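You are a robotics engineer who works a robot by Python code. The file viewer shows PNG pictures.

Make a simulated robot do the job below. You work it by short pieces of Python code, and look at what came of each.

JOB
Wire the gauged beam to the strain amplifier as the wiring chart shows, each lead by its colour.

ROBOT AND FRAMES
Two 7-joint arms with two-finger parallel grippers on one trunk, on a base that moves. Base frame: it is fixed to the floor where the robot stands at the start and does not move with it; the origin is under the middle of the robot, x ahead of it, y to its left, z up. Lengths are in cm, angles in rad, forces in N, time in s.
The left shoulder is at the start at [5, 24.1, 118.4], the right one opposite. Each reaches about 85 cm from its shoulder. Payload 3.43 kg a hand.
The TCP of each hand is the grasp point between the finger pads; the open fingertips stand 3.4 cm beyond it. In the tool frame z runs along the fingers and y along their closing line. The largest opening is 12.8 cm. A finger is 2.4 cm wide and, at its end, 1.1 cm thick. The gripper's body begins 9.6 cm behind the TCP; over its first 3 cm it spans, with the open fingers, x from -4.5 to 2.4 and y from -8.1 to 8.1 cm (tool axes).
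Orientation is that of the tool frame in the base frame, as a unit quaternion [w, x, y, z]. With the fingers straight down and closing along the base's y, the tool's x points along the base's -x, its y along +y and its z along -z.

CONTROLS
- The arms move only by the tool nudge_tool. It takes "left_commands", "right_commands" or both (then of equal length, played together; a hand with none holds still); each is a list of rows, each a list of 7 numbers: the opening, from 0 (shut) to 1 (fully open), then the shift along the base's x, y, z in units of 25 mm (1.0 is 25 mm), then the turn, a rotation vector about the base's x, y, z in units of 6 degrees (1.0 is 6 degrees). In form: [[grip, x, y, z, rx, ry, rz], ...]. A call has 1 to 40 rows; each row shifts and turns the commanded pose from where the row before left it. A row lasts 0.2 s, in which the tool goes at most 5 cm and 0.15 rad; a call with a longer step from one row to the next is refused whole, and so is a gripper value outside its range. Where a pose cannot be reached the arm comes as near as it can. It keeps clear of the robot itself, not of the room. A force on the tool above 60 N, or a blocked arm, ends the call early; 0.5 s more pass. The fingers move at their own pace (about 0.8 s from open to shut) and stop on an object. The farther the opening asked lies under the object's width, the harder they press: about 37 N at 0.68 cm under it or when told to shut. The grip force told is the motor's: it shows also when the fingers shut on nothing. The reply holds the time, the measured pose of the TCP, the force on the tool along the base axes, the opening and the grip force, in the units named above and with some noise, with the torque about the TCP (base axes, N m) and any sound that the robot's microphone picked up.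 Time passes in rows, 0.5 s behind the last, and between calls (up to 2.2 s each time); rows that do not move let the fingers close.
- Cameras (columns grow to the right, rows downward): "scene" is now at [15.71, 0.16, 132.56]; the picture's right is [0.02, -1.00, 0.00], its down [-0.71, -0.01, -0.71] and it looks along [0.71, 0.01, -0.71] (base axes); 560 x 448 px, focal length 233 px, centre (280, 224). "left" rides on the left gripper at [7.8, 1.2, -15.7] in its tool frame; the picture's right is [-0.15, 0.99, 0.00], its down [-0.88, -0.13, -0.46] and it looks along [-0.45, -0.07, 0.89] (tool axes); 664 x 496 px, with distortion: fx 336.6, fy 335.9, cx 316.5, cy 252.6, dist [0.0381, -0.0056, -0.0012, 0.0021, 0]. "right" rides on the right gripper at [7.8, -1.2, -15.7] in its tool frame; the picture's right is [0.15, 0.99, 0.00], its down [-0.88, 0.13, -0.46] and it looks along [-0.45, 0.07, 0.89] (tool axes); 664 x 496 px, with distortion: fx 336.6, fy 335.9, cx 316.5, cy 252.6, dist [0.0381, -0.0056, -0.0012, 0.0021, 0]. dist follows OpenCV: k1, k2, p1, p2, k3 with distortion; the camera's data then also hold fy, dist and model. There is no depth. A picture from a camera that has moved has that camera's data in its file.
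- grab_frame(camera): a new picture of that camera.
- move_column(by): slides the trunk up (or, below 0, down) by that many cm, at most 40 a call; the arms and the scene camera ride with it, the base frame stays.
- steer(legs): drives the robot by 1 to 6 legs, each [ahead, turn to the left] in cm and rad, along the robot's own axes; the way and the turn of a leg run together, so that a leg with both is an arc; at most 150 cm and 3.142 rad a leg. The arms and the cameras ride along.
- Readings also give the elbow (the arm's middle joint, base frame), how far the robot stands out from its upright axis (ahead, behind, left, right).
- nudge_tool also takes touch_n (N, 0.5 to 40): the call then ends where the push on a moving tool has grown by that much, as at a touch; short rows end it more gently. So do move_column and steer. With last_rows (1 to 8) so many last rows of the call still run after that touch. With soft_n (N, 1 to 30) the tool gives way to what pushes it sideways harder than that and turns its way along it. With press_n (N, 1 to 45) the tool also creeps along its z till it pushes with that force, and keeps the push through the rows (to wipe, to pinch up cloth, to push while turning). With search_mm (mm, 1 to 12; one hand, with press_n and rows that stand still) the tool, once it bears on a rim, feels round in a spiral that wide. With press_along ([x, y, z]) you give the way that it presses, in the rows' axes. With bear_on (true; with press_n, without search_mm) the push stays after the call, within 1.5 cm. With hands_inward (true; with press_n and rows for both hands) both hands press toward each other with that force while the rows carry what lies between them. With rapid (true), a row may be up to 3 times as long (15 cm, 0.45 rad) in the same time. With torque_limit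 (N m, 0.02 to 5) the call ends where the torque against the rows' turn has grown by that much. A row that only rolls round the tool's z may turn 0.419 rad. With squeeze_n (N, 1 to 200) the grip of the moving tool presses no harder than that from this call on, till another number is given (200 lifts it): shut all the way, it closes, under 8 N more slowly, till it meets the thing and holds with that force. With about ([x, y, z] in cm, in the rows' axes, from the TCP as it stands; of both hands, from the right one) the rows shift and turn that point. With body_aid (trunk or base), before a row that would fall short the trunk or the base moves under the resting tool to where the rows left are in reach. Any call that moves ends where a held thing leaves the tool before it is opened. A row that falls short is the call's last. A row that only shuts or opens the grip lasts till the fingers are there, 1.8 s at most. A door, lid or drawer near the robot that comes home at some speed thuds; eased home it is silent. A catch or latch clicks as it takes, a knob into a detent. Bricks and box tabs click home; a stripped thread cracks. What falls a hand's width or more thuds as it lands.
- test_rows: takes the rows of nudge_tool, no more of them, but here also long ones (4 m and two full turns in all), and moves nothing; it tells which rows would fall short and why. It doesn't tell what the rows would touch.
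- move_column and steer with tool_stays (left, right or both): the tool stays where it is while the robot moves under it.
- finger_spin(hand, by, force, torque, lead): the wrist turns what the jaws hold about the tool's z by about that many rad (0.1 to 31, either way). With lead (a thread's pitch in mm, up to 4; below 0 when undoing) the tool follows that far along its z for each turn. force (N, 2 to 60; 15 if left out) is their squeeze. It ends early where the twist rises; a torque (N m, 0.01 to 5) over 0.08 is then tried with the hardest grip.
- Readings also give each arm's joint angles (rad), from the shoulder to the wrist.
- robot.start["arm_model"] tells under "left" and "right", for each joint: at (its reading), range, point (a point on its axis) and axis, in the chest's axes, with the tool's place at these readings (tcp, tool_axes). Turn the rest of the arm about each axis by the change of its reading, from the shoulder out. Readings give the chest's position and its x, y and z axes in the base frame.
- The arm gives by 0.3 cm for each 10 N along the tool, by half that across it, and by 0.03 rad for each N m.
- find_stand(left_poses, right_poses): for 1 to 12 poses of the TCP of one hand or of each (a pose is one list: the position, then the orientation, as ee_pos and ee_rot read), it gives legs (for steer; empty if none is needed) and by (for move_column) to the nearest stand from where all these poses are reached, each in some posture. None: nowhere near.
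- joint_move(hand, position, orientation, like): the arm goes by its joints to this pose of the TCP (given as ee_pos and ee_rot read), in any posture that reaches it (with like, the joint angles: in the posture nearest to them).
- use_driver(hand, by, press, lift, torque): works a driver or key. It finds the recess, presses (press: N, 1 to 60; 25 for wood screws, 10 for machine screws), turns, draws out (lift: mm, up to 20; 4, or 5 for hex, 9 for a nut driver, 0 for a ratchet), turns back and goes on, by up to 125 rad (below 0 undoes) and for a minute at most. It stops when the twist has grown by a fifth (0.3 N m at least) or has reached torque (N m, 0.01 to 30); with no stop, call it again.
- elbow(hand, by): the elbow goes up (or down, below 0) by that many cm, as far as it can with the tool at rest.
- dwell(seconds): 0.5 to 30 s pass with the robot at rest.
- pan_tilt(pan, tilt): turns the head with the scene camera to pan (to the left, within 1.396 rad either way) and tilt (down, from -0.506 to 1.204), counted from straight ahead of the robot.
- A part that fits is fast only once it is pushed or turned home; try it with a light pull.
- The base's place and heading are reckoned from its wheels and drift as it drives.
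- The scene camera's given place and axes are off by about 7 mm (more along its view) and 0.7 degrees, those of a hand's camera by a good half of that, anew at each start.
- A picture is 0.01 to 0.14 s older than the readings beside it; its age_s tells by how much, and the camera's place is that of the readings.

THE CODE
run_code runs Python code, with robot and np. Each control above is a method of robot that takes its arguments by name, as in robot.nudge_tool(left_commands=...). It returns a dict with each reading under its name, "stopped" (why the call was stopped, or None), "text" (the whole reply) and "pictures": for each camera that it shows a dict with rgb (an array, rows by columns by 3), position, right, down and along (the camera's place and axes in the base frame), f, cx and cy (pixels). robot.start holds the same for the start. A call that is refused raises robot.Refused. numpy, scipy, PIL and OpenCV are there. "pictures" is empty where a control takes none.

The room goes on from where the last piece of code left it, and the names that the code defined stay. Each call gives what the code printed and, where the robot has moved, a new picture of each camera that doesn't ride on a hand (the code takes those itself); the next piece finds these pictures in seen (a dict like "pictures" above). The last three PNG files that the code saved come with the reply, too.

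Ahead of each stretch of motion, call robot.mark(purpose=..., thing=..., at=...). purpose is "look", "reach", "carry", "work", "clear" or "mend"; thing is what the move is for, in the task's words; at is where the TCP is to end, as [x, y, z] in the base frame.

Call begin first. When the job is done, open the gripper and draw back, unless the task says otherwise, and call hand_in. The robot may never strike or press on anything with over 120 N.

Request:
begin()

```text
The code runs in /workdir/runs/start0.
t: 0.0
left_ee_pos: [39.95, 18.6, 123.52]
left_ee_rot: [-0.001, 0.001, 1.0, 0.0]
left_contact_force: [-0.8, 0.7, -0.1]
left_ft_torque: [0.0, -0.02, 0.03]
left_gripper_width: 12.8
left_grasp_force: 0.1
left_joint angles: [2.182, 0.654, -1.463, 1.592, -1.033, 2.011, -2.053]
left_elbow: [25.93, 41.72, 133.24]
right_ee_pos: [33.97, -15.17, 111.29]
right_ee_rot: [0.0, 0.001, 1.0, 0.001]
right_contact_force: [0.2, 0.4, -0.3]
right_ft_torque: [0.01, -0.02, -0.03]
right_gripper_width: 12.78
right_grasp_force: 0.1
right_joint angles: [1.663, 0.67, -1.08, 2.073, -1.218, 2.004, -1.642]
right_elbow: [30.23, -41.99, 121.61]
trunk travel left (down, up): [-35.5, 4.6]
robot x, y, heading: [0.04, -0.04, -0.002]
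stands out: [44.6, 28.0, 47.9, 48.9]
chest position: [-0.04, 0.13, 118.42]
chest axes: [[1.0, 0.0, 0.0], [0.0, 1.0, 0.0], [0.0, 0.0, 1.0]]
head pan, tilt: [0.017, 0.785]
at 0 s; pictures: scene
```

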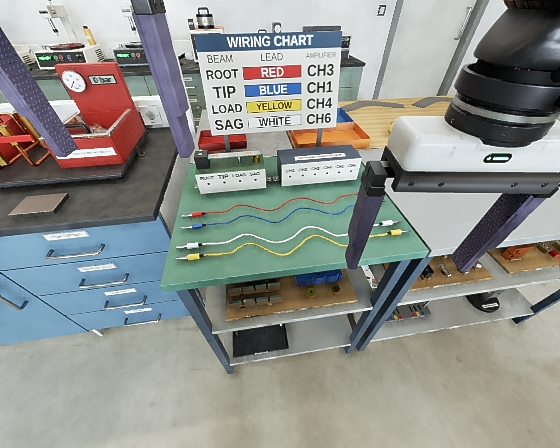

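```python
from PIL import Image
import cv2, json
print(robot.start.keys())
print(robot.start['arm_model'])
def save(p,name,scale=1,crop=None):
    im=Image.fromarray(np.asarray(p['rgb']).astype(np.uint8))
    if crop: im=im.crop(crop)
    if scale!=1: im=im.resize((int(im.width*scale),int(im.height*scale)),Image.LANCZOS)
    im.save(name)
P={}
for c in ['scene','left','right']:
    r=robot.grab_frame(camera=c)
    P[c]=r['pictures'][c]
    print({k:v for k,v in P[c].items() if k!='rgb'})
save(P['scene'],'s.png',4,(150,120,440,300))
save(P['left'],'l.png',1.5);save(P['right'],'r.png',1.5)
print(r['text'])
```

```text
dict_keys(['stopped', 'text', 't', 'left_ee_pos', 'left_ee_rot', 'left_contact_force', 'left_ft_torque', 'left_gripper_width', 'left_grasp_force', 'left_joint angles', 'left_elbow', 'right_ee_pos', 'right_ee_rot', 'right_contact_force', 'right_ft_torque', 'right_gripper_width', 'right_grasp_force', 'right_joint angles', 'right_elbow', 'trunk travel left (down, up)', 'robot x, y, heading', 'stands out', 'chest position', 'chest axes', 'head pan, tilt', 'pictures', 'arm_model'])
{'left': {'at': [2.18096, 0.6538, -1.46259, 1.59139, -1.03289, 2.00992, -2.05338], 'range': [[-1.15192, 2.96706], [-0.40143, 2.56563], [-2.56563, 2.56563], [0.03491, 2.51327], [-2.86234, 2.86234], [-2.00713, 2.00713], [-3.00197, 3.00197]], 'point': [[5.0, 17.68, 0.0], [5.0, 24.12, 0.0], [11.05, 29.77, 4.23], [26.03, 41.39, 14.97], [31.39, 34.88, 19.98], [39.96, 18.53, 28.66], [39.96, 18.53, 23.16]], 'axis': [[0.0, -1.0, 0.0], [-0.573, 0.0, 0.8196], [-0.6506, -0.6082, -0.4548], [0.6234, -0.0857, -0.7772], [-0.4202, 0.8015, -0.4255], [0.8857, 0.4643, -0.0001], [-0.0001, 0.0005, 1.0]], 'slides': [False, False, False, False, False, False, False], 'tcp': [39.96, 18.52, 5.06], 'tool_axes': [[-1.0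, -0.0003, -0.0001], [-0.0003, 1.0, -0.0005], [0.0001, -0.0005, -1.0]]}, 'right': {'at': [1.6626, 0.67038, -1.08053, 2.07328, -1.21876, 2.00399, -1.64218], 'range': [[-1.15192, 2.96706], [-0.40143, 2.56563], [-2.56563, 2.56563], [0.03491, 2.51327], [-2.86234, 2.86234], [-2.00713, 2.00713], [-3.00197, 3.00197]], 'point': [[5.0, -17.67, 0.0], [5.0, -24.11, 0.0], [12.26, -29.89, 0.67], [30.2, -41.99, 3.27], [32.67, -33.72, 7.93], [33.98, -15.26, 16.5], [33.99, -15.26, 11.0]], 'axis': [[0.0, -1.0, 0.0], [0.0917, 0.0, -0.9958], [0.7803, -0.6212, 0.0719], [-0.3722, -0.369, 0.8517], [0.0646, 0.9051, 0.4203], [-0.9975, 0.0712, -0.0001], [0.0002, 0.0006, -1.0]], 'slides': [False, False, False, False, False, False, False], 'tcp': [33.99, -15.25, -7.1], 'tool_axes': [[-1.0, -0.0001, -0.0002], [-0.0001, 1.0, 0.0006], [0.0002, 0.0006, -1.0]]}}
{'position': array([ 15.71,   0.16, 132.56]), 'right': array([ 0.0177, -0.9998,  0.    ]), 'down': array([-0.7067, -0.0125, -0.7074]), 'along': array([ 0.7073,  0.0125, -0.7068]), 'f': 233.2, 'cx': 280.0, 'cy': 224.0, 'age_s': 0.043}
{'position': array([ 32.03,  19.72, 139.11]), 'right': array([ 0.1474,  0.9891, -0.0019]), 'down': array([ 0.8801, -0.1302,  0.4565]), 'along': array([ 0.4513, -0.069 , -0.8897]), 'f': 336.6, 'cx': 316.5, 'cy': 252.6, 'fy': 335.9, 'dist': array([ 0.0381, -0.0056, -0.0012,  0.0021,  0.    ]), 'model': 'radial', 'age_s': 0.02}
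{'position': array([ 26.19, -16.32, 126.98]), 'right': array([-1.473e-01,  9.891e-01, -3.000e-04]), 'down': array([0.8806, 0.1312, 0.4553]), 'along': array([ 0.4504,  0.0667, -0.8903]), 'f': 336.6, 'cx': 316.5, 'cy': 252.6, 'fy': 335.9, 'dist': array([ 0.0381, -0.0056, -0.0012,  0.0021,  0.    ]), 'model': 'radial', 'age_s': 0.016}
taken
at 0 s; pictures: s.png, l.png, r.png
```

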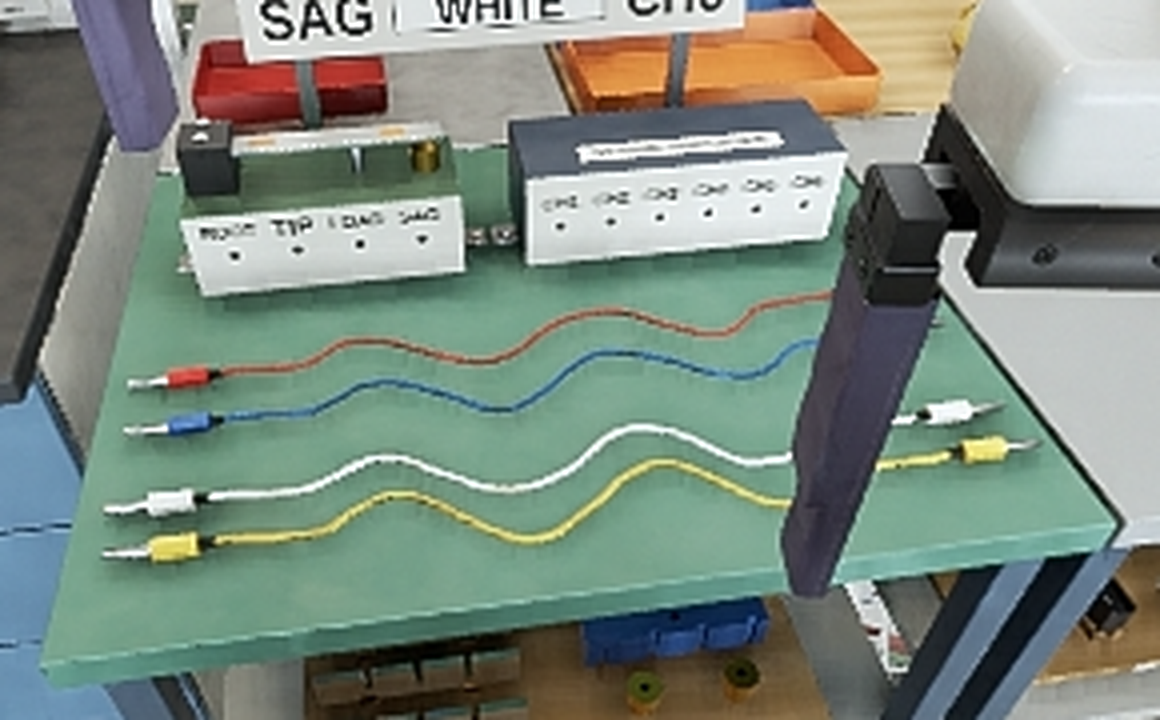

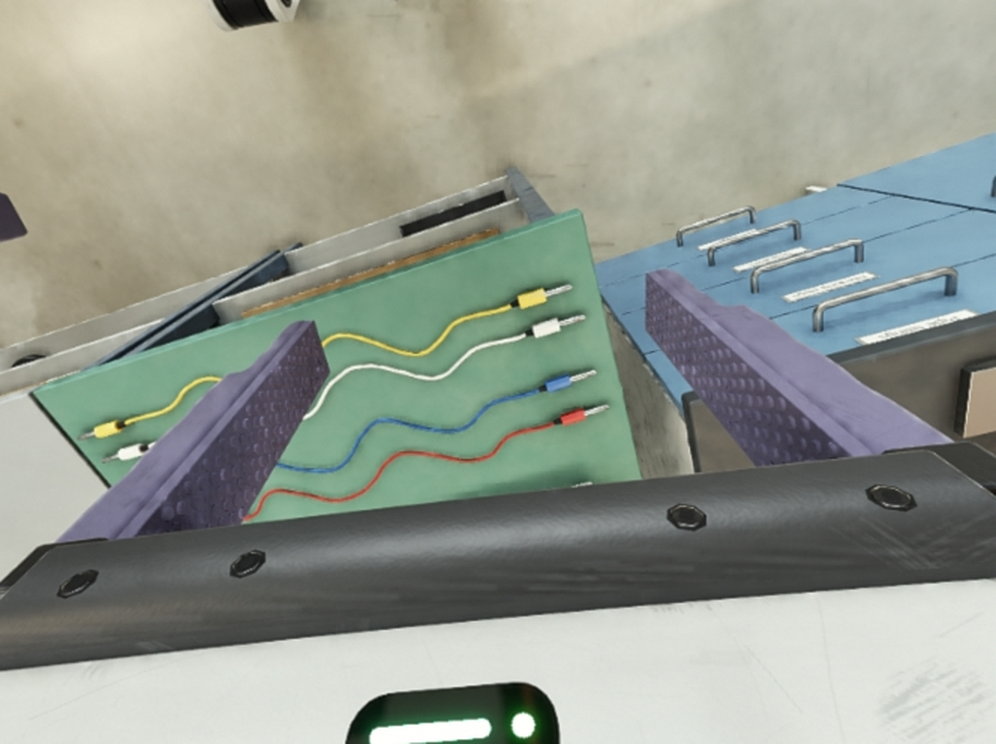

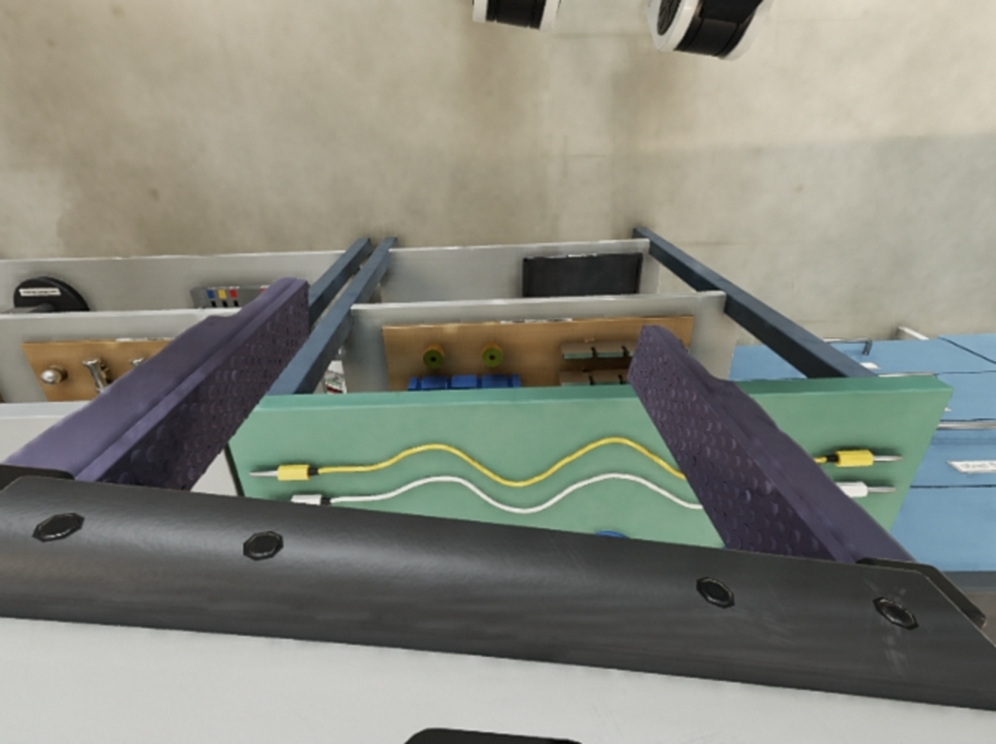

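```python
from scipy.spatial.transform import Rotation as Rot
def ray(p,u,v):
    if 'dist' in p:
        K=np.array([[p['f'],0,p['cx']],[0,p['fy'],p['cy']],[0,0,1]])
        x,y=cv2.undistortPoints(np.array([[[u,v]]],float),K,np.array(p['dist']))[0,0]
    else: x=(u-p['cx'])/p['f']; y=(v-p['cy'])/p['f']
    d=np.array(p['along'])+x*np.array(p['right'])+y*np.array(p['down'])
    return np.array(p['position'],float),d/np.linalg.norm(d)
def proj(p,X):
    X=np.atleast_2d(X)-p['position']
    c=np.stack([X@p['right'],X@p['down'],X@p['along']],1)
    if 'dist' in p:
        K=np.array([[p['f'],0,p['cx']],[0,p['fy'],p['cy']],[0,0,1]])
        return cv2.projectPoints(c,np.zeros(3),np.zeros(3),K,np.array(p['dist']))[0][:,0].squeeze()
    return (c[:,:2]/c[:,2:]*p['f']+[p['cx'],p['cy']]).squeeze()
def tri(*obs):
    A=np.zeros((3,3));b=np.zeros(3);R=[]
    for p,u,v in obs:
        o,d=ray(p,u,v);M=np.eye(3)-np.outer(d,d);A+=M;b+=M@o;R.append((o,M))
    X=np.linalg.solve(A,b)
    return X,[round(float(np.linalg.norm(M@(X-o))),2) for o,M in R]
def onz(p,u,v,z):
    o,d=ray(p,u,v);return o+d*(z-o[2])/d[2]
np.set_printoptions(precision=3,suppress=True)
S=lambda u,v:(P['scene'],150+u/4-.375,120+v/4-.375)
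L=lambda u,v:(P['left'],u/1.5,v/1.5)
Rr=lambda u,v:(P['right'],u/1.5,v/1.5)
print('yL',tri(S(175,547),L(532,298),Rr(853,458)))
print('wL',tri(S(171,503),L(546,328),Rr(850,489)))
print('bL',tri(S(190,424),L(557,382)))
print('rL',tri(S(189,377),L(571,415)))
print('yR',tri(S(983,450),L(106,430),Rr(293,471)))
print('wR',tri(S(948,412),L(131,452),Rr(307,501)))
print('corner FL',tri(S(42,667),L(581,209),Rr(952,387)))
print('corner FR',tri(S(1117,522),L(33,390),Rr(252,407)))
save(P['scene'],'s.png',7,(185,130,375,205))
save(P['scene'],'s2.png',5,(180,20,360,145))
```

```text
yL (array([49.669, 22.668, 87.05 ]), [0.87, 0.49, 0.45])
wL (array([53.097, 23.871, 87.226]), [0.9, 0.49, 0.53])
bL (array([61.684, 24.944, 85.096]), [0.48, 0.48])
rL (array([66.57 , 26.321, 85.132]), [0.47, 0.47])
yR (array([ 58.823, -29.541,  87.084]), [0.32, 0.14, 0.22])
wR (array([ 62.386, -28.218,  87.063]), [0.4, 0.22, 0.26])
corner FL (array([41.719, 28.261, 86.157]), [1.03, 0.66, 0.43])
corner FR (array([ 51.094, -32.982,  89.232]), [1.27, 0.63, 0.86])
at 0 s; pictures: s.png, s2.png
```

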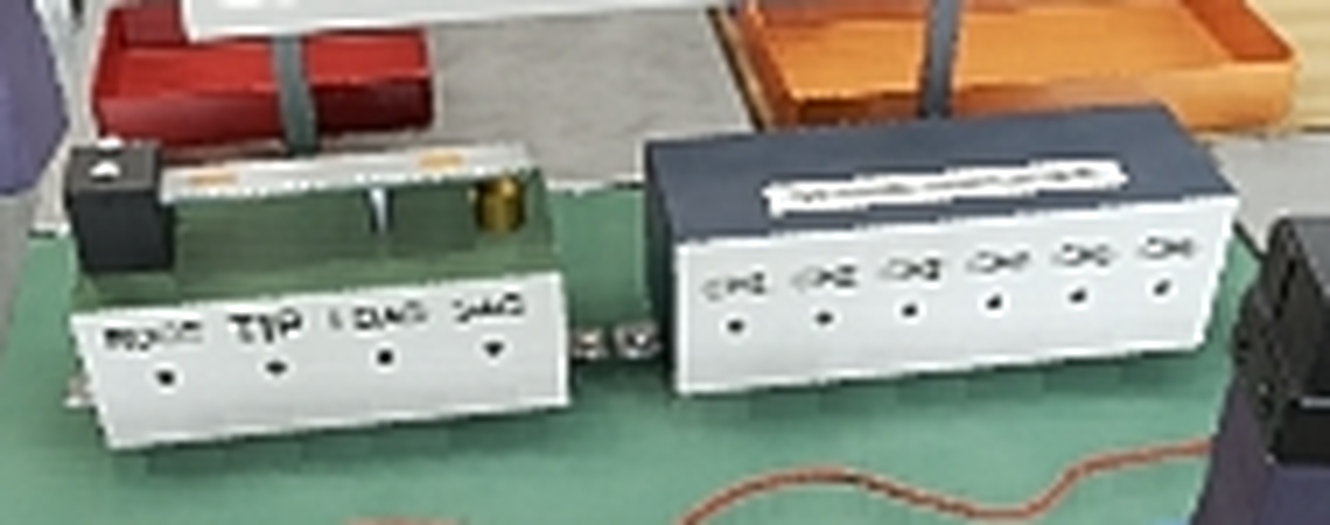

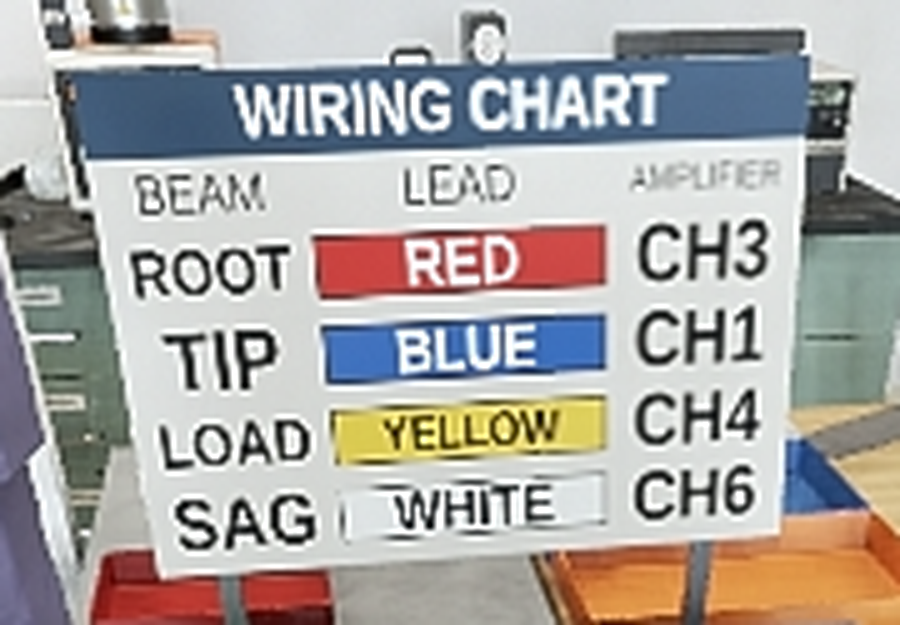

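```python
# average multiple frames
def avg(cam,n=6):
    fs=[robot.grab_frame(camera=cam)['pictures'][cam] for _ in range(n)]
    p=dict(fs[-1]);p['rgb']=np.mean([np.asarray(f['rgb'],float) for f in fs],0).round().astype(np.uint8)
    for k in ['position','right','down','along']: p[k]=np.mean([f[k] for f in fs],0)
    return p
S7=lambda u,v:(P['scene'],185+u/7-.43,130+v/7-.43)
for z in [86,86.5]:
  for n,(u,v) in dict(bl=(110,447),br=(568,405),al=(678,395),ar=(1203,345)).items(): print(n,onz(*S7(u,v),z))
  for n,(u,v) in dict(yL=(175,547),wL=(171,503),bL=(190,424),rL=(189,377),yR=(983,450),wR=(948,412),FL=(42,667),FR=(1117,522),BL=(157,172)).items(): print(n,onz(*S(u,v),z+.7*(n[0].islower())))
a=onz(*S7(110,447),86.2);b=onz(*S7(1203,345),86.2)
t=(a-b)/np.linalg.norm(a-b);nrm=np.array([t[1],-t[0],0]);print(nrm,np.arctan2(nrm[1],nrm[0]))
def onpl(p,u,v,a,n):
    o,d=ray(p,u,v);return o+d*((a-o)@n)/(d@n)
for u,v in [(167,377),(276,368),(385,357),(494,348),(736,326),(824,318),(909,310),(994,303),(1078,296),(1162,289),(72,315),(560,272),(676,242),(1235,197)]: print(onpl(*S7(u,v),a,nrm))
ps=avg('scene',10)
save(ps,'s.png',7,(185,130,375,205))
save(avg('right'),'r.png',6,(500,280,620,350))
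save(avg('right'),'r2.png',8,(150,290,250,350))
```

```text
bl [75.906 27.146 86.   ]
br [79.554  6.076 86.   ]
al [80.456  0.823 86.   ]
ar [ 85.151 -25.393  86.   ]
yL [50.04  21.931 86.7  ]
wL [53.501 23.162 86.7  ]
bL [60.562 23.854 86.7  ]
rL [65.341 25.219 86.7  ]
yR [ 59.061 -30.097  86.7  ]
wR [ 62.675 -28.856  86.7  ]
FL [42.169 27.342 86.   ]
FR [ 53.585 -36.989  86.   ]
BL [94.98  36.511 86.   ]
bl [75.26  26.856 86.5  ]
br [78.868  6.013 86.5  ]
al [79.761  0.816 86.5  ]
ar [ 84.406 -25.118  86.5  ]
yL [49.666 21.693 87.2  ]
wL [53.089 22.911 87.2  ]
bL [60.073 23.596 87.2  ]
rL [64.799 24.945 87.2  ]
yR [ 58.589 -29.767  87.2  ]
wR [ 62.163 -28.54   87.2  ]
FL [41.885 27.05  86.5  ]
FR [ 53.179 -36.59   86.5  ]
BL [94.129 36.121 86.5  ]
[0.985 0.173 0.   ] 0.17418957067241644
[76.225 23.75  89.734]
[77.061 18.999 89.696]
[77.912 14.163 89.765]
[78.773  9.27  89.727]
[80.732 -1.866 89.752]
[81.461 -6.006 89.761]
[ 82.173 -10.051  89.785]
[ 82.894 -14.15   89.754]
[ 83.616 -18.251  89.727]
[ 84.346 -22.402  89.7  ]
[75.661 26.955 93.314]
[79.331  6.099 93.405]
[80.238  0.945 94.428]
[ 84.779 -24.86   94.358]
at 0 s; pictures: s.png, r.png, r2.png
```

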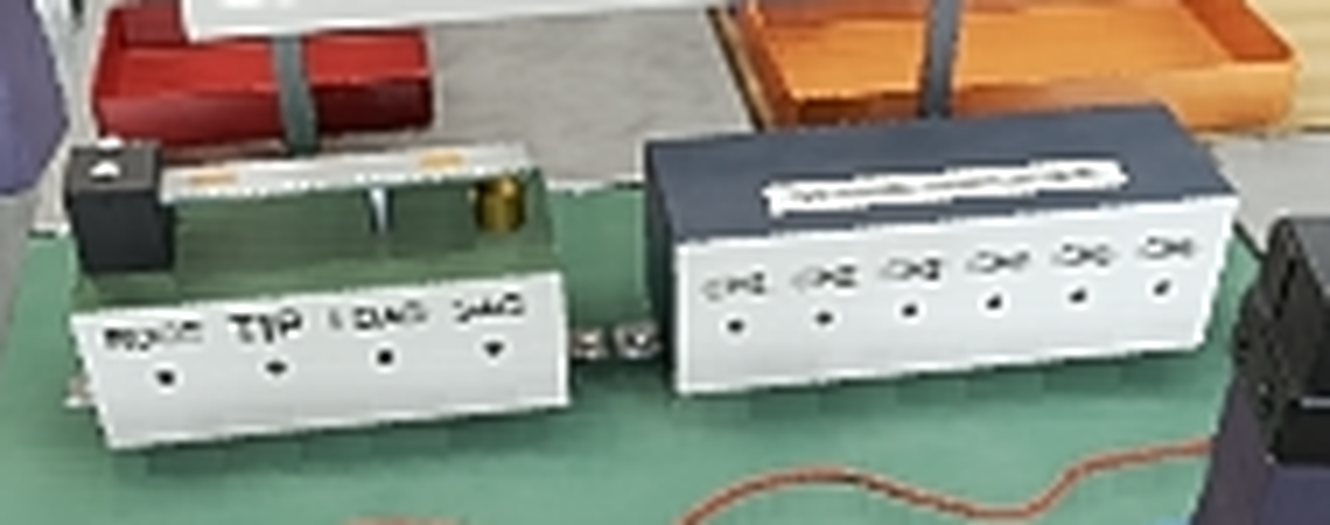

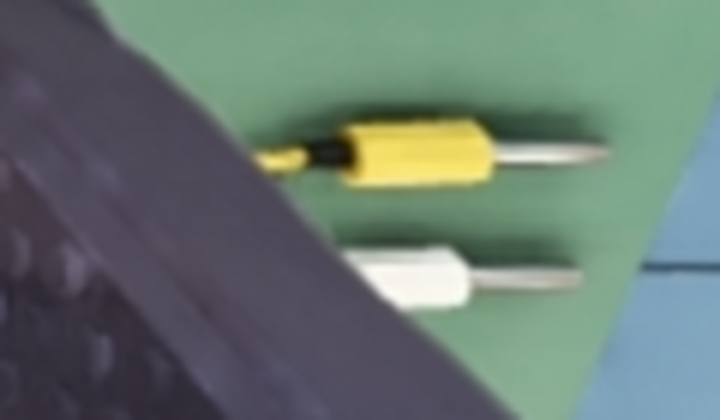

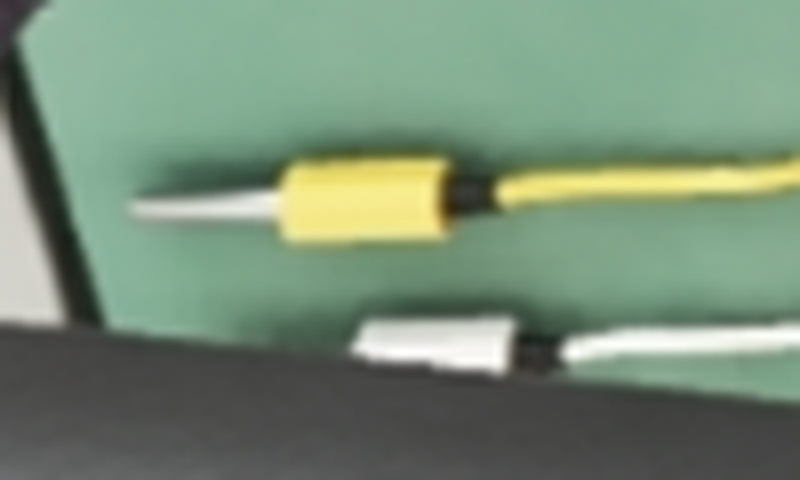

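```python
print(tri((P['scene'],231,372),Rr(641,231),L(513,171)))
print(tri((P['scene'],349,351),Rr(390,240)))
print(tri(L(255,15),Rr(710,35)),tri(L(255,15),Rr(515,15)))
save(avg('right'),'r.png',4,(290,0,560,80))
save(avg('left'),'l.png',1)
save(avg('right'),'r2.png',1)
AM=robot.start['arm_model']
def fk(h,q):
    m=AM[h];R=np.eye(3);t=np.zeros(3);pts=[]
    for i in range(7):
        p=np.array(m['point'][i]);a=np.array(m['axis'][i]);a=a/np.linalg.norm(a)
        pts.append(R@p+t)
        Ri=Rot.from_rotvec(a*(q[i]-m['at'][i])).as_matrix()
        t=t+R@(p-Ri@p);R=R@Ri
    return R@np.array(m['tcp'])+t,R@np.array(m['tool_axes']).T,pts
def ori(yaw,lean):
    # pin direction at yaw; gripper leans back by lean
    return Rot.from_euler('z',yaw)*Rot.from_euler('y',-lean)*Rot.from_matrix(np.diag([-1.,1,-1]))
def quat(R):
    x,y,z,w=R.as_quat();return [w,x,y,z]
def fromq(q): return Rot.from_quat([q[1],q[2],q[3],q[0]])
print(ori(0,.5).as_matrix())
YAW=0.174
for lean in [0.3,0.45,0.6]:
    def ps_(p,yaw):
        R=ori(yaw,lean);return list(np.array(p)-2.6*R.as_matrix()[:,2])+quat(R)
    lp=[ps_([50,22,87],YAW+1.57),ps_([65,25,87],YAW+1.57),ps_([75,23.5,90],YAW),ps_([77.5,9,90],YAW)]
    rp=[ps_([59,-30,87],YAW-1.57),ps_([74,-27,87],YAW-1.57),ps_([79.5,-2,90],YAW),ps_([83,-22.5,90],YAW)]
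    print(lean,robot.find_stand(left_poses=lp,right_poses=rp))
```

```text
(array([44.842, 26.393,  0.141]), [1.62, 0.92, 0.92])
(array([ 52.379, -31.834,  11.521]), [0.38, 0.38])
(array([19.525,  0.291, 80.294]), [1.21, 1.21]) (array([ 13.118, -12.753,  40.644]), [0.03, 0.03])
[[-0.878  0.     0.479]
 [ 0.     1.     0.   ]
 [-0.479  0.    -0.878]]
0.3 {'stopped': None, 'text': 'legs: [[0.0, -0.785], [31.82, 0.0], [0.0, 1.047]]\nby: 0.0', 'legs': [[0.0, -0.785], [31.82, 0.0], [0.0, 1.047]], 'by': 0.0, 'pictures': {}}
0.45 {'stopped': None, 'text': 'legs: [[0.0, -0.785], [31.82, 0.0], [0.0, 1.047]]\nby: 0.0', 'legs': [[0.0, -0.785], [31.82, 0.0], [0.0, 1.047]], 'by': 0.0, 'pictures': {}}
0.6 {'stopped': None, 'text': 'legs: [[15.0, 0.0]]\nby: -10.0', 'legs': [[15.0, 0.0]], 'by': -10.0, 'pictures': {}}
at 0 s; pictures: scene, r.png, l.png, r2.png
```

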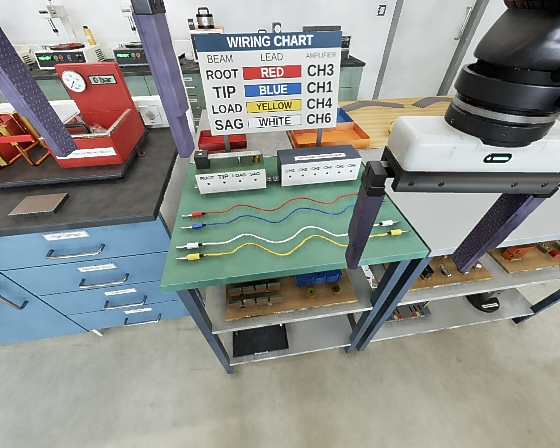

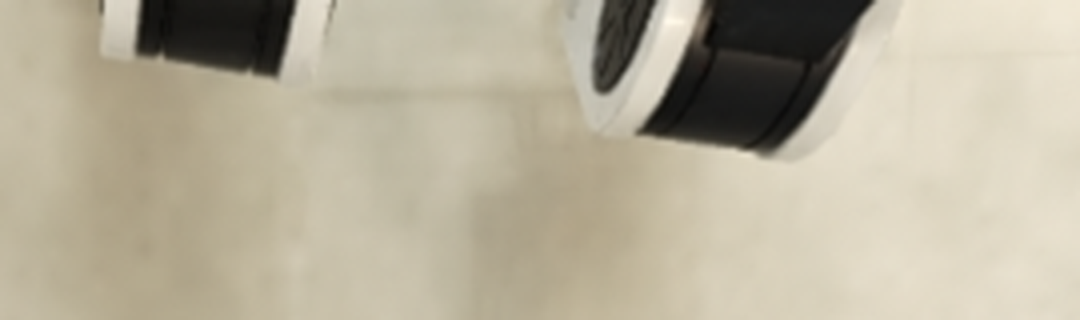

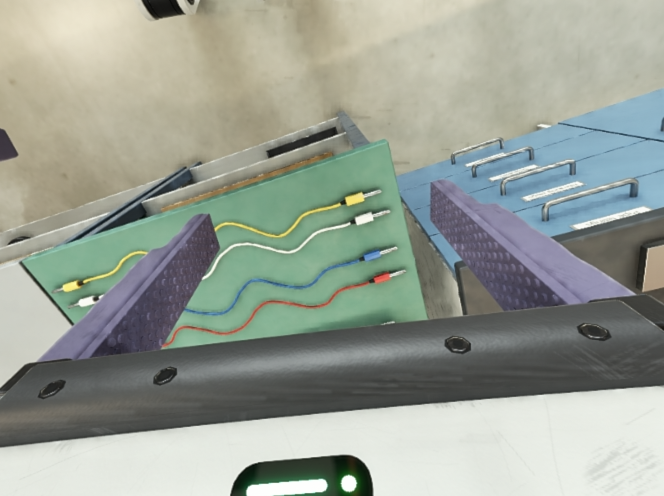

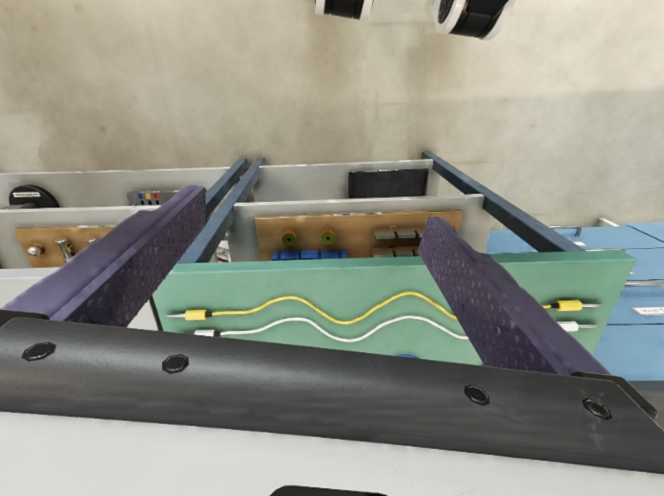

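```python
from scipy.optimize import least_squares
def ik(h,pos,R,q0,w=0.3):
    rg=np.array(AM[h]['range']);mid=rg.mean(1);half=(rg[:,1]-rg[:,0])/2
    def f(q):
        p,M,_=fk(h,q)
        return np.r_[(p-pos),30*Rot.from_matrix(M@R.as_matrix().T).as_rotvec(),w*((q-mid)/half)**3]
    s=least_squares(f,np.clip(q0,rg[:,0]+1e-3,rg[:,1]-1e-3),bounds=(rg[:,0],rg[:,1]),max_nfev=60)
    return s.x,np.linalg.norm(s.fun[:6]),np.minimum(s.x-rg[:,0],rg[:,1]-s.x)
for h in AM:
    pt=np.array(AM[h]['point']);print(np.linalg.norm(pt[3]-pt[1]),np.linalg.norm(pt[5]-pt[3]))
import time
t0=time.time()
for lean in [0.45,0.6]:
  for dx,dz in [(15,0),(15,-6),(20,0)]:
    print('---',lean,dx,dz)
    ch=np.array([dx,0,118.4+dz])
    for h,lst in dict(left=[([50,22,87],YAW+1.57),([65,25,87],YAW+1.57),([65,25,95],YAW+1.57),([75,23.5,90],YAW),([77.5,9,90],YAW)],right=[([59,-30,87],YAW-1.57),([74,-27,87],YAW-1.57),([74,-27,95],YAW-1.57),([79.5,-2,90],YAW),([83,-22.5,90],YAW)]).items():
        for p,yaw in lst:
            R=ori(yaw,lean);pos=np.array(p)-2.6*R.as_matrix()[:,2]-ch
            q,e,m=ik(h,pos,R,np.array(AM[h]['at']))
            print(h,p,round(e,2),q.round(2),m.min().round(2),m.argmin(),fk(h,q)[2][3].round(0))
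print(time.time()-t0)
```

```text
31.05824689192872 30.067267917122102
31.07132600968295 30.06350278992786
--- 0.45 15 0
left [50, 22, 87] 0.0 [ 1.79  0.51 -2.08  2.03 -1.54  1.58  0.07] 0.43 5 [33. 38.  5.]
left [65, 25, 87] 0.0 [ 1.69  0.43 -2.01  1.43 -1.59  1.61 -0.42] 0.39 5 [34. 35.  3.]
left [65, 25, 95] 0.0 [ 1.9   0.43 -2.06  1.46 -1.43  1.67 -0.47] 0.33 5 [33. 35.  8.]
left [75, 23.5, 90] 0.0 [ 1.57  0.75 -1.72  1.66 -2.    1.23 -1.95] 0.78 5 [29. 44. -0.]
left [77.5, 9, 90] 0.0 [ 1.61  0.31 -1.79  1.38 -1.94  1.25 -1.79] 0.71 1 [35. 32.  1.]
right [59, -30, 87] 0.0 [ 1.72  0.74 -2.01  1.92 -1.83  1.6  -0.55] 0.41 5 [ 29. -44.   3.]
right [74, -27, 87] 0.0 [ 1.61  0.38 -1.92  1.16 -1.78  1.54 -0.94] 0.47 5 [ 34. -34.   0.]
right [74, -27, 95] 0.0 [ 1.79  0.39 -1.96  1.2  -1.64  1.62 -0.98] 0.39 5 [ 34. -34.   6.]
right [79.5, -2, 90] 0.0 [ 1.58  0.19 -1.74  1.21 -1.87  1.13 -2.19] 0.59 1 [ 36. -28.  -0.]
right [83, -22.5, 90] 0.0 [ 1.54  0.61 -1.68  1.24 -1.78  1.04 -2.62] 0.39 6 [ 31. -40.  -1.]
--- 0.45 15 -6
left [50, 22, 87] 0.0 [ 1.97  0.51 -2.07  2.07 -1.38  1.61  0.03] 0.4 5 [31. 38. 10.]
left [65, 25, 87] 0.0 [ 1.85  0.43 -2.05  1.46 -1.47  1.66 -0.45] 0.35 5 [33. 35.  7.]
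left [65, 25, 95] 0.0 [ 2.04  0.41 -2.09  1.44 -1.32  1.73 -0.53] 0.28 5 [31. 35. 12.]
left [75, 23.5, 90] 0.0 [ 1.71  0.75 -1.72  1.67 -1.88  1.3  -1.99] 0.7 5 [29. 44.  3.]
left [77.5, 9, 90] 0.0 [ 1.74  0.32 -1.78  1.39 -1.82  1.31 -1.83] 0.7 5 [35. 32.  5.]
right [59, -30, 87] 0.0 [ 1.9   0.75 -2.03  1.95 -1.68  1.64 -0.59] 0.37 5 [ 28. -44.   7.]
right [74, -27, 87] 0.0 [ 1.75  0.39 -1.95  1.19 -1.67  1.6  -0.97] 0.41 5 [ 34. -34.   4.]
right [74, -27, 95] 0.0 [ 1.92  0.37 -1.99  1.17 -1.54  1.67 -1.04] 0.34 5 [ 33. -34.   9.]
right [79.5, -2, 90] 0.0 [ 1.69  0.2  -1.72  1.22 -1.77  1.2  -2.23] 0.6 1 [ 36. -28.   3.]
right [83, -22.5, 90] 0.0 [ 1.64  0.62 -1.65  1.25 -1.71  1.15 -2.64] 0.36 6 [ 31. -40.   2.]
--- 0.45 20 0
left [50, 22, 87] 0.0 [ 1.8   0.51 -2.09  2.21 -1.54  1.56  0.24] 0.31 3 [32. 38.  5.]
left [65, 25, 87] 0.0 [ 1.73  0.51 -2.04  1.67 -1.59  1.61 -0.27] 0.4 5 [33. 38.  4.]
left [65, 25, 95] 0.0 [ 1.95  0.51 -2.07  1.7  -1.41  1.66 -0.32] 0.34 5 [31. 38.  9.]
left [75, 23.5, 90] 0.0 [ 1.57  0.85 -1.72  1.88 -2.06  1.29 -1.83] 0.63 3 [27. 46. -0.]
left [77.5, 9, 90] 0.0 [ 1.65  0.38 -1.82  1.62 -1.97  1.29 -1.63] 0.72 5 [34. 34.  2.]
right [59, -30, 87] 0.0 [ 1.73  0.81 -2.04  2.12 -1.85  1.63 -0.42] 0.38 5 [ 28. -45.   3.]
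right [74, -27, 87] 0.0 [ 1.66  0.49 -1.96  1.45 -1.77  1.55 -0.77] 0.45 5 [ 33. -37.   2.]
right [74, -27, 95] 0.0 [ 1.86  0.5  -2.    1.48 -1.62  1.62 -0.82] 0.39 5 [ 32. -37.   7.]
right [79.5, -2, 90] 0.0 [ 1.61  0.27 -1.77  1.47 -1.93  1.17 -2.01] 0.67 1 [ 35. -31.   1.]
right [83, -22.5, 90] 0.0 [ 1.55  0.75 -1.69  1.52 -1.86  1.07 -2.45] 0.55 6 [ 29. -44.  -1.]
--- 0.6 15 0
left [50, 22, 87] 0.0 [ 1.8   0.34 -2.16  1.94 -1.47  1.62  0.1 ] 0.39 5 [34. 33.  6.]
left [65, 25, 87] 0.0 [ 1.69  0.3  -2.09  1.33 -1.58  1.68 -0.41] 0.32 5 [35. 32.  2.]
left [65, 25, 95] 0.0 [ 1.89  0.3  -2.13  1.38 -1.43  1.74 -0.45] 0.27 5 [34. 32.  8.]
left [75, 23.5, 90] 0.0 [ 1.53  0.79 -1.74  1.8  -2.24  1.2  -1.79] 0.63 4 [28. 45. -1.]
left [77.5, 9, 90] 0.0 [ 1.62  0.33 -1.85  1.52 -2.14  1.23 -1.6 ] 0.72 2 [35. 32.  1.]
right [59, -30, 87] 0.0 [ 1.75  0.6  -2.12  1.9  -1.84  1.64 -0.43] 0.37 5 [ 31. -40.   4.]
right [74, -27, 87] 0.0 [ 1.6   0.29 -1.99  1.13 -1.84  1.59 -0.87] 0.41 5 [ 35. -31.   0.]
right [74, -27, 95] 0.0 [ 1.79  0.3  -2.03  1.19 -1.7   1.66 -0.91] 0.35 5 [ 35. -32.   6.]
right [79.5, -2, 90] 0.0 [ 1.57  0.26 -1.8   1.39 -2.08  1.05 -1.98] 0.66 1 [ 35. -30.  -0.]
right [83, -22.5, 90] 0.0 [ 1.53  0.71 -1.72  1.42 -1.95  0.89 -2.44] 0.56 6 [ 30. -43.  -1.]
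--- 0.6 15 -6
left [50, 22, 87] 0.0 [ 1.98  0.35 -2.15  1.98 -1.31  1.64  0.05] 0.36 5 [33. 33. 11.]
left [65, 25, 87] 0.0 [ 1.84  0.3  -2.12  1.38 -1.46  1.72 -0.44] 0.29 5 [34. 32.  7.]
left [65, 25, 95] 0.0 [ 2.03  0.29 -2.16  1.38 -1.32  1.78 -0.52] 0.22 5 [33. 31. 12.]
left [75, 23.5, 90] 0.0 [ 1.68  0.81 -1.73  1.82 -2.1   1.27 -1.84] 0.69 3 [28. 45.  2.]
left [77.5, 9, 90] 0.0 [ 1.74  0.35 -1.83  1.55 -2.01  1.28 -1.65] 0.72 5 [34. 33.  5.]
right [59, -30, 87] 0.0 [ 1.93  0.61 -2.14  1.95 -1.7   1.67 -0.48] 0.34 5 [ 30. -40.   8.]
right [74, -27, 87] 0.0 [ 1.74  0.3  -2.02  1.18 -1.73  1.64 -0.9 ] 0.36 5 [ 35. -32.   4.]
right [74, -27, 95] 0.0 [ 1.92  0.29 -2.06  1.18 -1.61  1.71 -0.97] 0.3 5 [ 34. -31.   9.]
right [79.5, -2, 90] 0.0 [ 1.69  0.27 -1.76  1.41 -1.97  1.11 -2.03] 0.67 1 [ 35. -30.   3.]
right [83, -22.5, 90] 0.0 [ 1.63  0.72 -1.69  1.44 -1.87  1.   -2.49] 0.52 6 [ 30. -43.   1.]
--- 0.6 20 0
left [50, 22, 87] 0.0 [ 1.81  0.34 -2.16  2.11 -1.45  1.6   0.27] 0.4 2 [34. 33.  6.]
left [65, 25, 87] 0.0 [ 1.74  0.37 -2.12  1.58 -1.55  1.67 -0.24] 0.34 5 [34. 34.  4.]
left [65, 25, 95] 0.0 [ 1.96  0.37 -2.16  1.63 -1.38  1.71 -0.3 ] 0.3 5 [33. 34. 10.]
left [75, 23.5, 90] 0.0 [ 1.51  0.88 -1.73  2.   -2.29  1.28 -1.69] 0.51 3 [26. 47. -2.]
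left [77.5, 9, 90] 0.0 [ 1.65  0.38 -1.88  1.74 -2.17  1.3  -1.45] 0.68 2 [34. 34.  2.]
right [59, -30, 87] 0.0 [ 1.78  0.64 -2.16  2.09 -1.83  1.66 -0.29] 0.35 5 [ 31. -41.   4.]
right [74, -27, 87] 0.0 [ 1.67  0.39 -2.05  1.42 -1.81  1.61 -0.69] 0.4 5 [ 34. -34.   2.]
right [74, -27, 95] 0.0 [ 1.87  0.39 -2.08  1.47 -1.65  1.66 -0.74] 0.35 5 [ 33. -34.   8.]
right [79.5, -2, 90] 0.0 [ 1.6   0.32 -1.81  1.62 -2.16  1.12 -1.81] 0.7 4 [ 35. -32.   0.]
right [83, -22.5, 90] 0.0 [ 1.51  0.83 -1.7   1.67 -2.07  0.96 -2.3 ] 0.7 6 [ 27. -46.  -2.]
2.3767242431640625
at 0 s; pictures: none, as the robot has not moved
```

```python
P0={c:avg(c) for c in ['scene','left','right']}
robot.mark(purpose="reach",thing="red lead",at=[57,18.6,123.5])
r=robot.steer(legs=[[17,0]])
print(r['text'])
P1={c:avg(c) for c in ['scene','left','right']}
save(P1['scene'],'s.png',3,(100,130,500,380))
save(P1['left'],'l.png',1.5);save(P1['right'],'r.png',1.5)
```

```text
t: 1.8
left_ee_pos: [56.54, 18.39, 123.39]
left_ee_rot: [-0.001, 0.001, 1.0, 0.0]
left_contact_force: [-0.1, -0.4, -0.5]
left_ft_torque: [0.0, 0.05, -0.06]
left_gripper_width: 12.8
left_grasp_force: 0.0
left_joint angles: [2.182, 0.654, -1.463, 1.592, -1.033, 2.009, -2.053]
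left_elbow: [42.69, 41.25, 133.36]
right_ee_pos: [50.5, -15.25, 111.13]
right_ee_rot: [0.0, 0.002, 1.0, 0.001]
right_contact_force: [0.9, 0.1, -0.1]
right_ft_torque: [0.0, 0.02, 0.02]
right_gripper_width: 12.78
right_grasp_force: 0.1
right_joint angles: [1.663, 0.67, -1.08, 2.073, -1.218, 2.004, -1.642]
right_elbow: [46.79, -42.34, 121.43]
trunk travel left (down, up): [-35.5, 4.6]
robot x, y, heading: [16.92, -0.01, -0.001]
stands out: [44.6, 28.0, 47.9, 48.9]
chest position: [16.63, -0.12, 118.34]
chest axes: [[1.0, -0.0012, -0.0006], [0.0012, 1.0, 0.0], [0.0006, 0.0, 1.0]]
head pan, tilt: [0.017, 0.785]
at 2 s; pictures: scene, s.png, l.png, r.png
```

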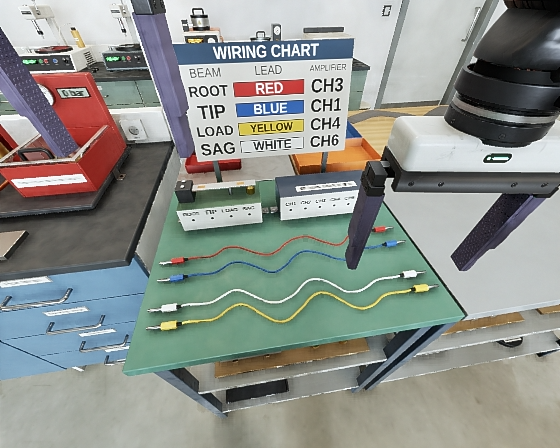

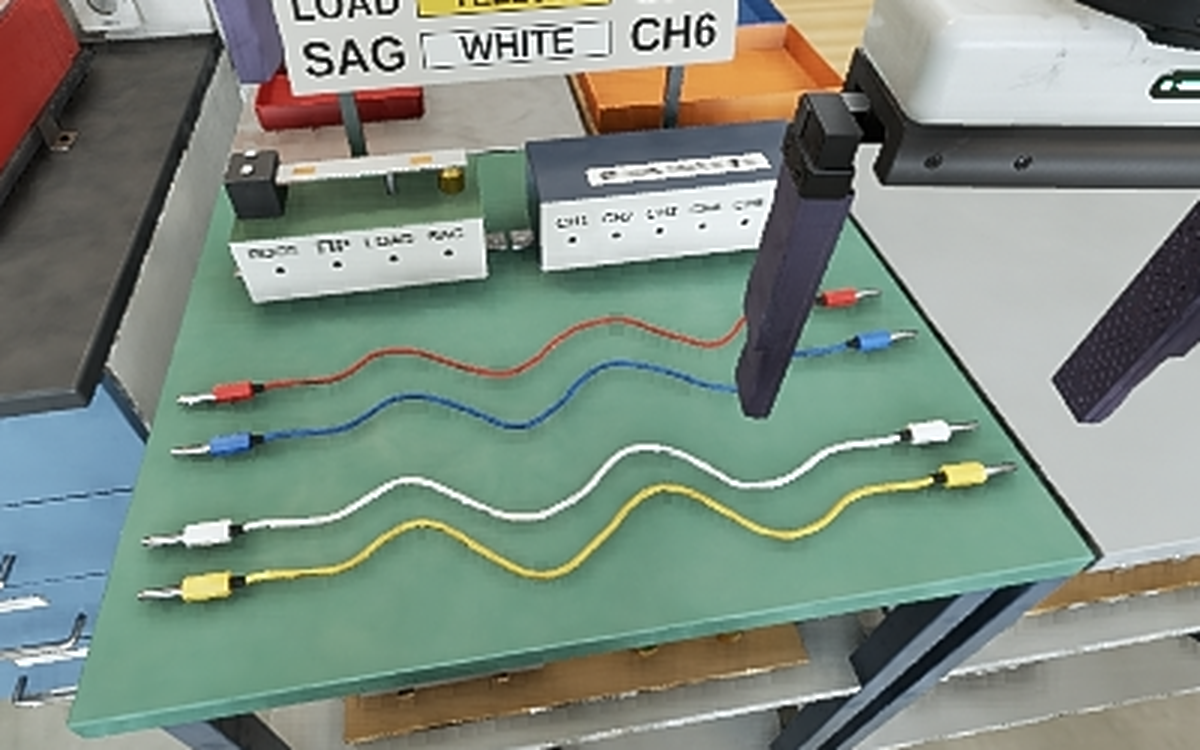

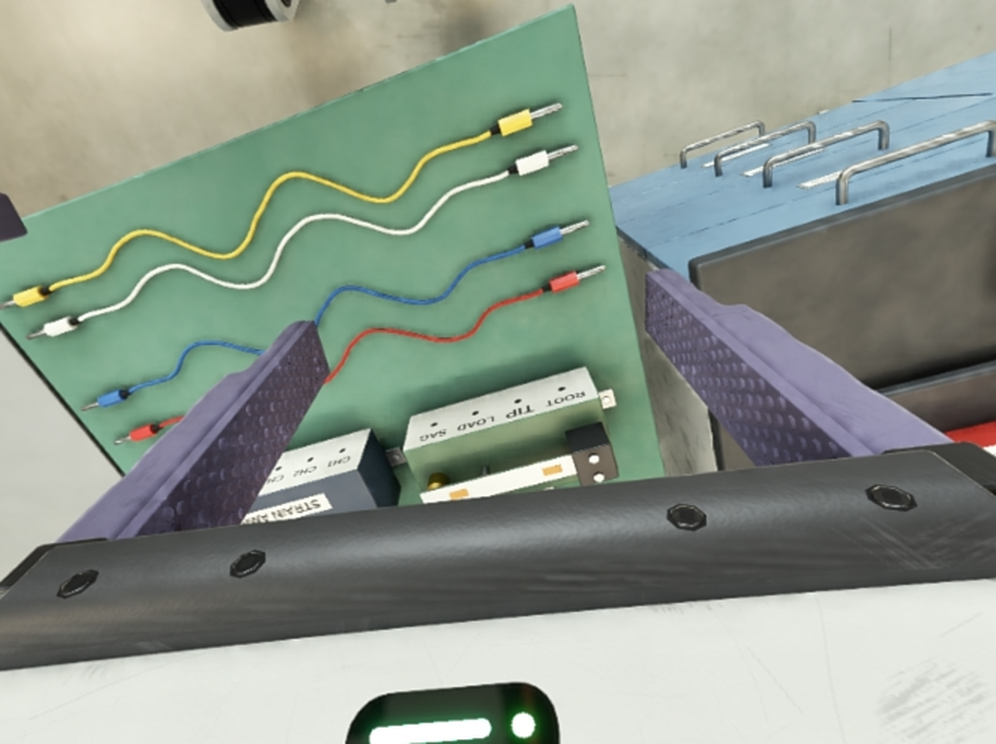

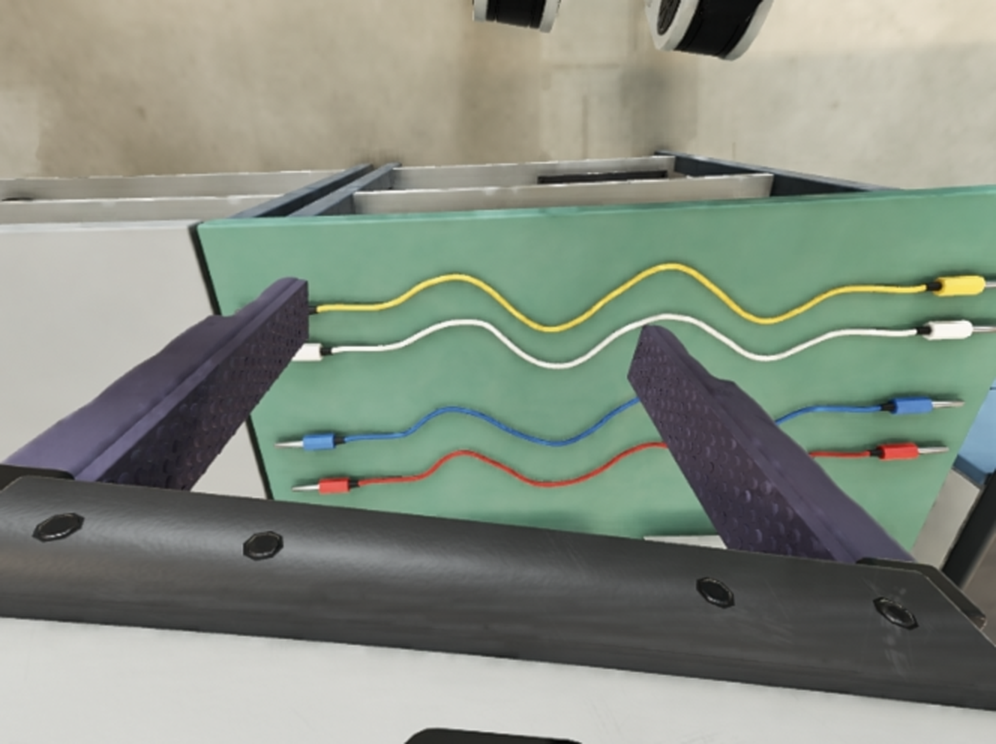

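```python
def blob(p,u,v,kind,rad=14):
    im=np.asarray(p['rgb'],float);u0=int(round(u));v0=int(round(v))
    x0,y0=max(0,u0-rad),max(0,v0-rad)
    c=im[y0:v0+rad+1,x0:u0+rad+1];k=4
    c=cv2.resize(c,None,fx=k,fy=k,interpolation=cv2.INTER_CUBIC)
    R_,G_,B_=c[...,0],c[...,1],c[...,2]
    m={'r':(R_-G_>35),'b':(B_-G_>20),'y':((R_-B_>45)&(R_>130)),'w':(np.minimum(R_,B_)>165)}[kind].astype(np.uint8)
    dt=cv2.distanceTransform(m,cv2.DIST_L2,5);rr=int(dt.max()*0.65)
    m=cv2.morphologyEx(m,cv2.MORPH_OPEN,cv2.getStructuringElement(cv2.MORPH_ELLIPSE,(2*rr+1,2*rr+1)))
    n,lab,st,cen=cv2.connectedComponentsWithStats(m)
    cen=(cen+.5)/k-.5+[x0,y0]
    i=1+np.argmin(np.linalg.norm(cen[1:]-[u,v],axis=1))
    return cen[i]
def dark(p,u,v,rad=3):
    g=np.asarray(p['rgb'],float).mean(2)
    for _ in range(3):
        u0=int(round(u));v0=int(round(v));c=g[v0-rad:v0+rad+1,u0-rad:u0+rad+1]
        bg=np.percentile(c,75);w=np.clip(bg-c-0.2*(bg-c.min()),0,0.5*(bg-c.min()))
        yy,xx=np.mgrid[-rad:rad+1,-rad:rad+1]
        u=u0+(w*xx).sum()/w.sum();v=v0+(w*yy).sum()/w.sum()
    return np.array([u,v])
OBS=[]
def add(cam,p,name,u,v,rad=None,sig=0.6):
    uv=blob(p,u,v,name[0],rad or (12 if cam=='scene' else 20)) if name[0].islower() else dark(p,u,v,rad or 2)
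    OBS.append((cam,p,name,uv,sig))
    if np.linalg.norm(uv-[u,v])>2: print('moved',cam,name,uv,(u,v))
for n,(u,v) in dict(yL=(175,547),wL=(171,503),bL=(190,424),rL=(189,377),yR=(983,450),wR=(948,412)).items(): add('scene',P0['scene'],n,*S(u,v)[1:])
SN=['ROOT','TIP','LOAD','SAG','CH1','CH2','CH3','CH4','CH5','CH6']
for n,(u,v) in zip(SN,[(167,377),(276,368),(385,357),(494,348),(736,326),(824,318),(909,310),(994,303),(1078,296),(1162,289)]): add('scene',P0['scene'],n,*S7(u,v)[1:],sig=.4)
for n,(u,v) in dict(yL=(532,298),wL=(546,328),bL=(557,382),rL=(571,415),yR=(106,430),wR=(131,452)).items(): add('left',P0['left'],n,u/1.5,v/1.5)
for n,(u,v) in dict(yL=(853,458),yR=(293,471)).items(): add('right',P0['right'],n,u/1.5,v/1.5)
for n,(u,v) in dict(yL=(206,587),wL=(207,533),bL=(231,444),rL=(234,393),yR=(963,474),wR=(929,432),bR=(875,340),rR=(839,297),ROOT=(280,270),TIP=(337,264),LOAD=(393,258),SAG=(448,253),CH1=(572,240),CH2=(616,235),CH3=(659,231),CH4=(702,226),CH5=(745,222)).items(): add('scene',P1['scene'],n,100+u/3-.33,130+v/3-.33,sig=.6 if n[0].islower() else .4)
for n,(u,v) in dict(yL=(515,122),wL=(531,163),bL=(546,237),rL=(564,281),yR=(29,297),wR=(58,327),bR=(109,399),rR=(141,433),ROOT=(561,389),TIP=(518,401),LOAD=(475,413),SAG=(433,425),CH1=(343,451),CH2=(310,460),CH3=(279,468)).items(): add('left',P1['left'],n,u/1.5,v/1.5,sig=.6 if n[0].islower() else .4)
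for n,(u,v) in dict(yL=(961,285),wL=(948,330),bL=(911,405),rL=(897,451),bR=(319,441),rR=(334,485)).items(): add('right',P1['right'],n,u/1.5,v/1.5)
CAL={c:np.zeros(6) for c in ['scene','left','right']}
def corr(p,cam,cal=None):
    c=CAL[cam] if cal is None else cal
    M=np.stack([p['right'],p['down'],p['along']],1)
    M2=M@Rot.from_rotvec(c[3:]).as_matrix()
    q=dict(p);q['position']=p['position']+M@c[:3];q['right'],q['down'],q['along']=M2.T
    return q
# tool frame camera
TC={}
for h in ['left','right']:
    Rm=fromq(r[h+'_ee_rot']).as_matrix();p=P1[h]
    print(h,Rm.T@(p['position']-r[h+'_ee_pos']),Rm.T@p['right'],Rm.T@p['down'],Rm.T@p['along'])
    im=cv2.resize(p['rgb'],None,fx=5,fy=5,interpolation=cv2.INTER_CUBIC)
    for sy in (-1,1):
        for sx in (-1,1):
          for z in (3.4,0,-3):
            uv=proj(p,np.array(r[h+'_ee_pos'])+Rm@[1.2*sx,6.4*sy,z]);cv2.circle(im,tuple(((uv+.5)*5).astype(int)),4,(255,0,0),-1)
    Image.fromarray(np.hstack([im[150*5:310*5,130*5:260*5],im[150*5:310*5,390*5:520*5]])).save(h+'.png')
```

```text
moved right wL [634.73  219.712] (632.0, 220.0)
left [  7.784   1.094 -15.714] [-0.146  0.989 -0.   ] [-0.881 -0.13  -0.455] [-0.451 -0.066  0.89 ]
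right [  7.615  -1.189 -15.822] [0.15  0.989 0.   ] [-0.88   0.134 -0.456] [-0.451  0.068  0.89 ]
at 2 s; pictures: left.png, right.png
```

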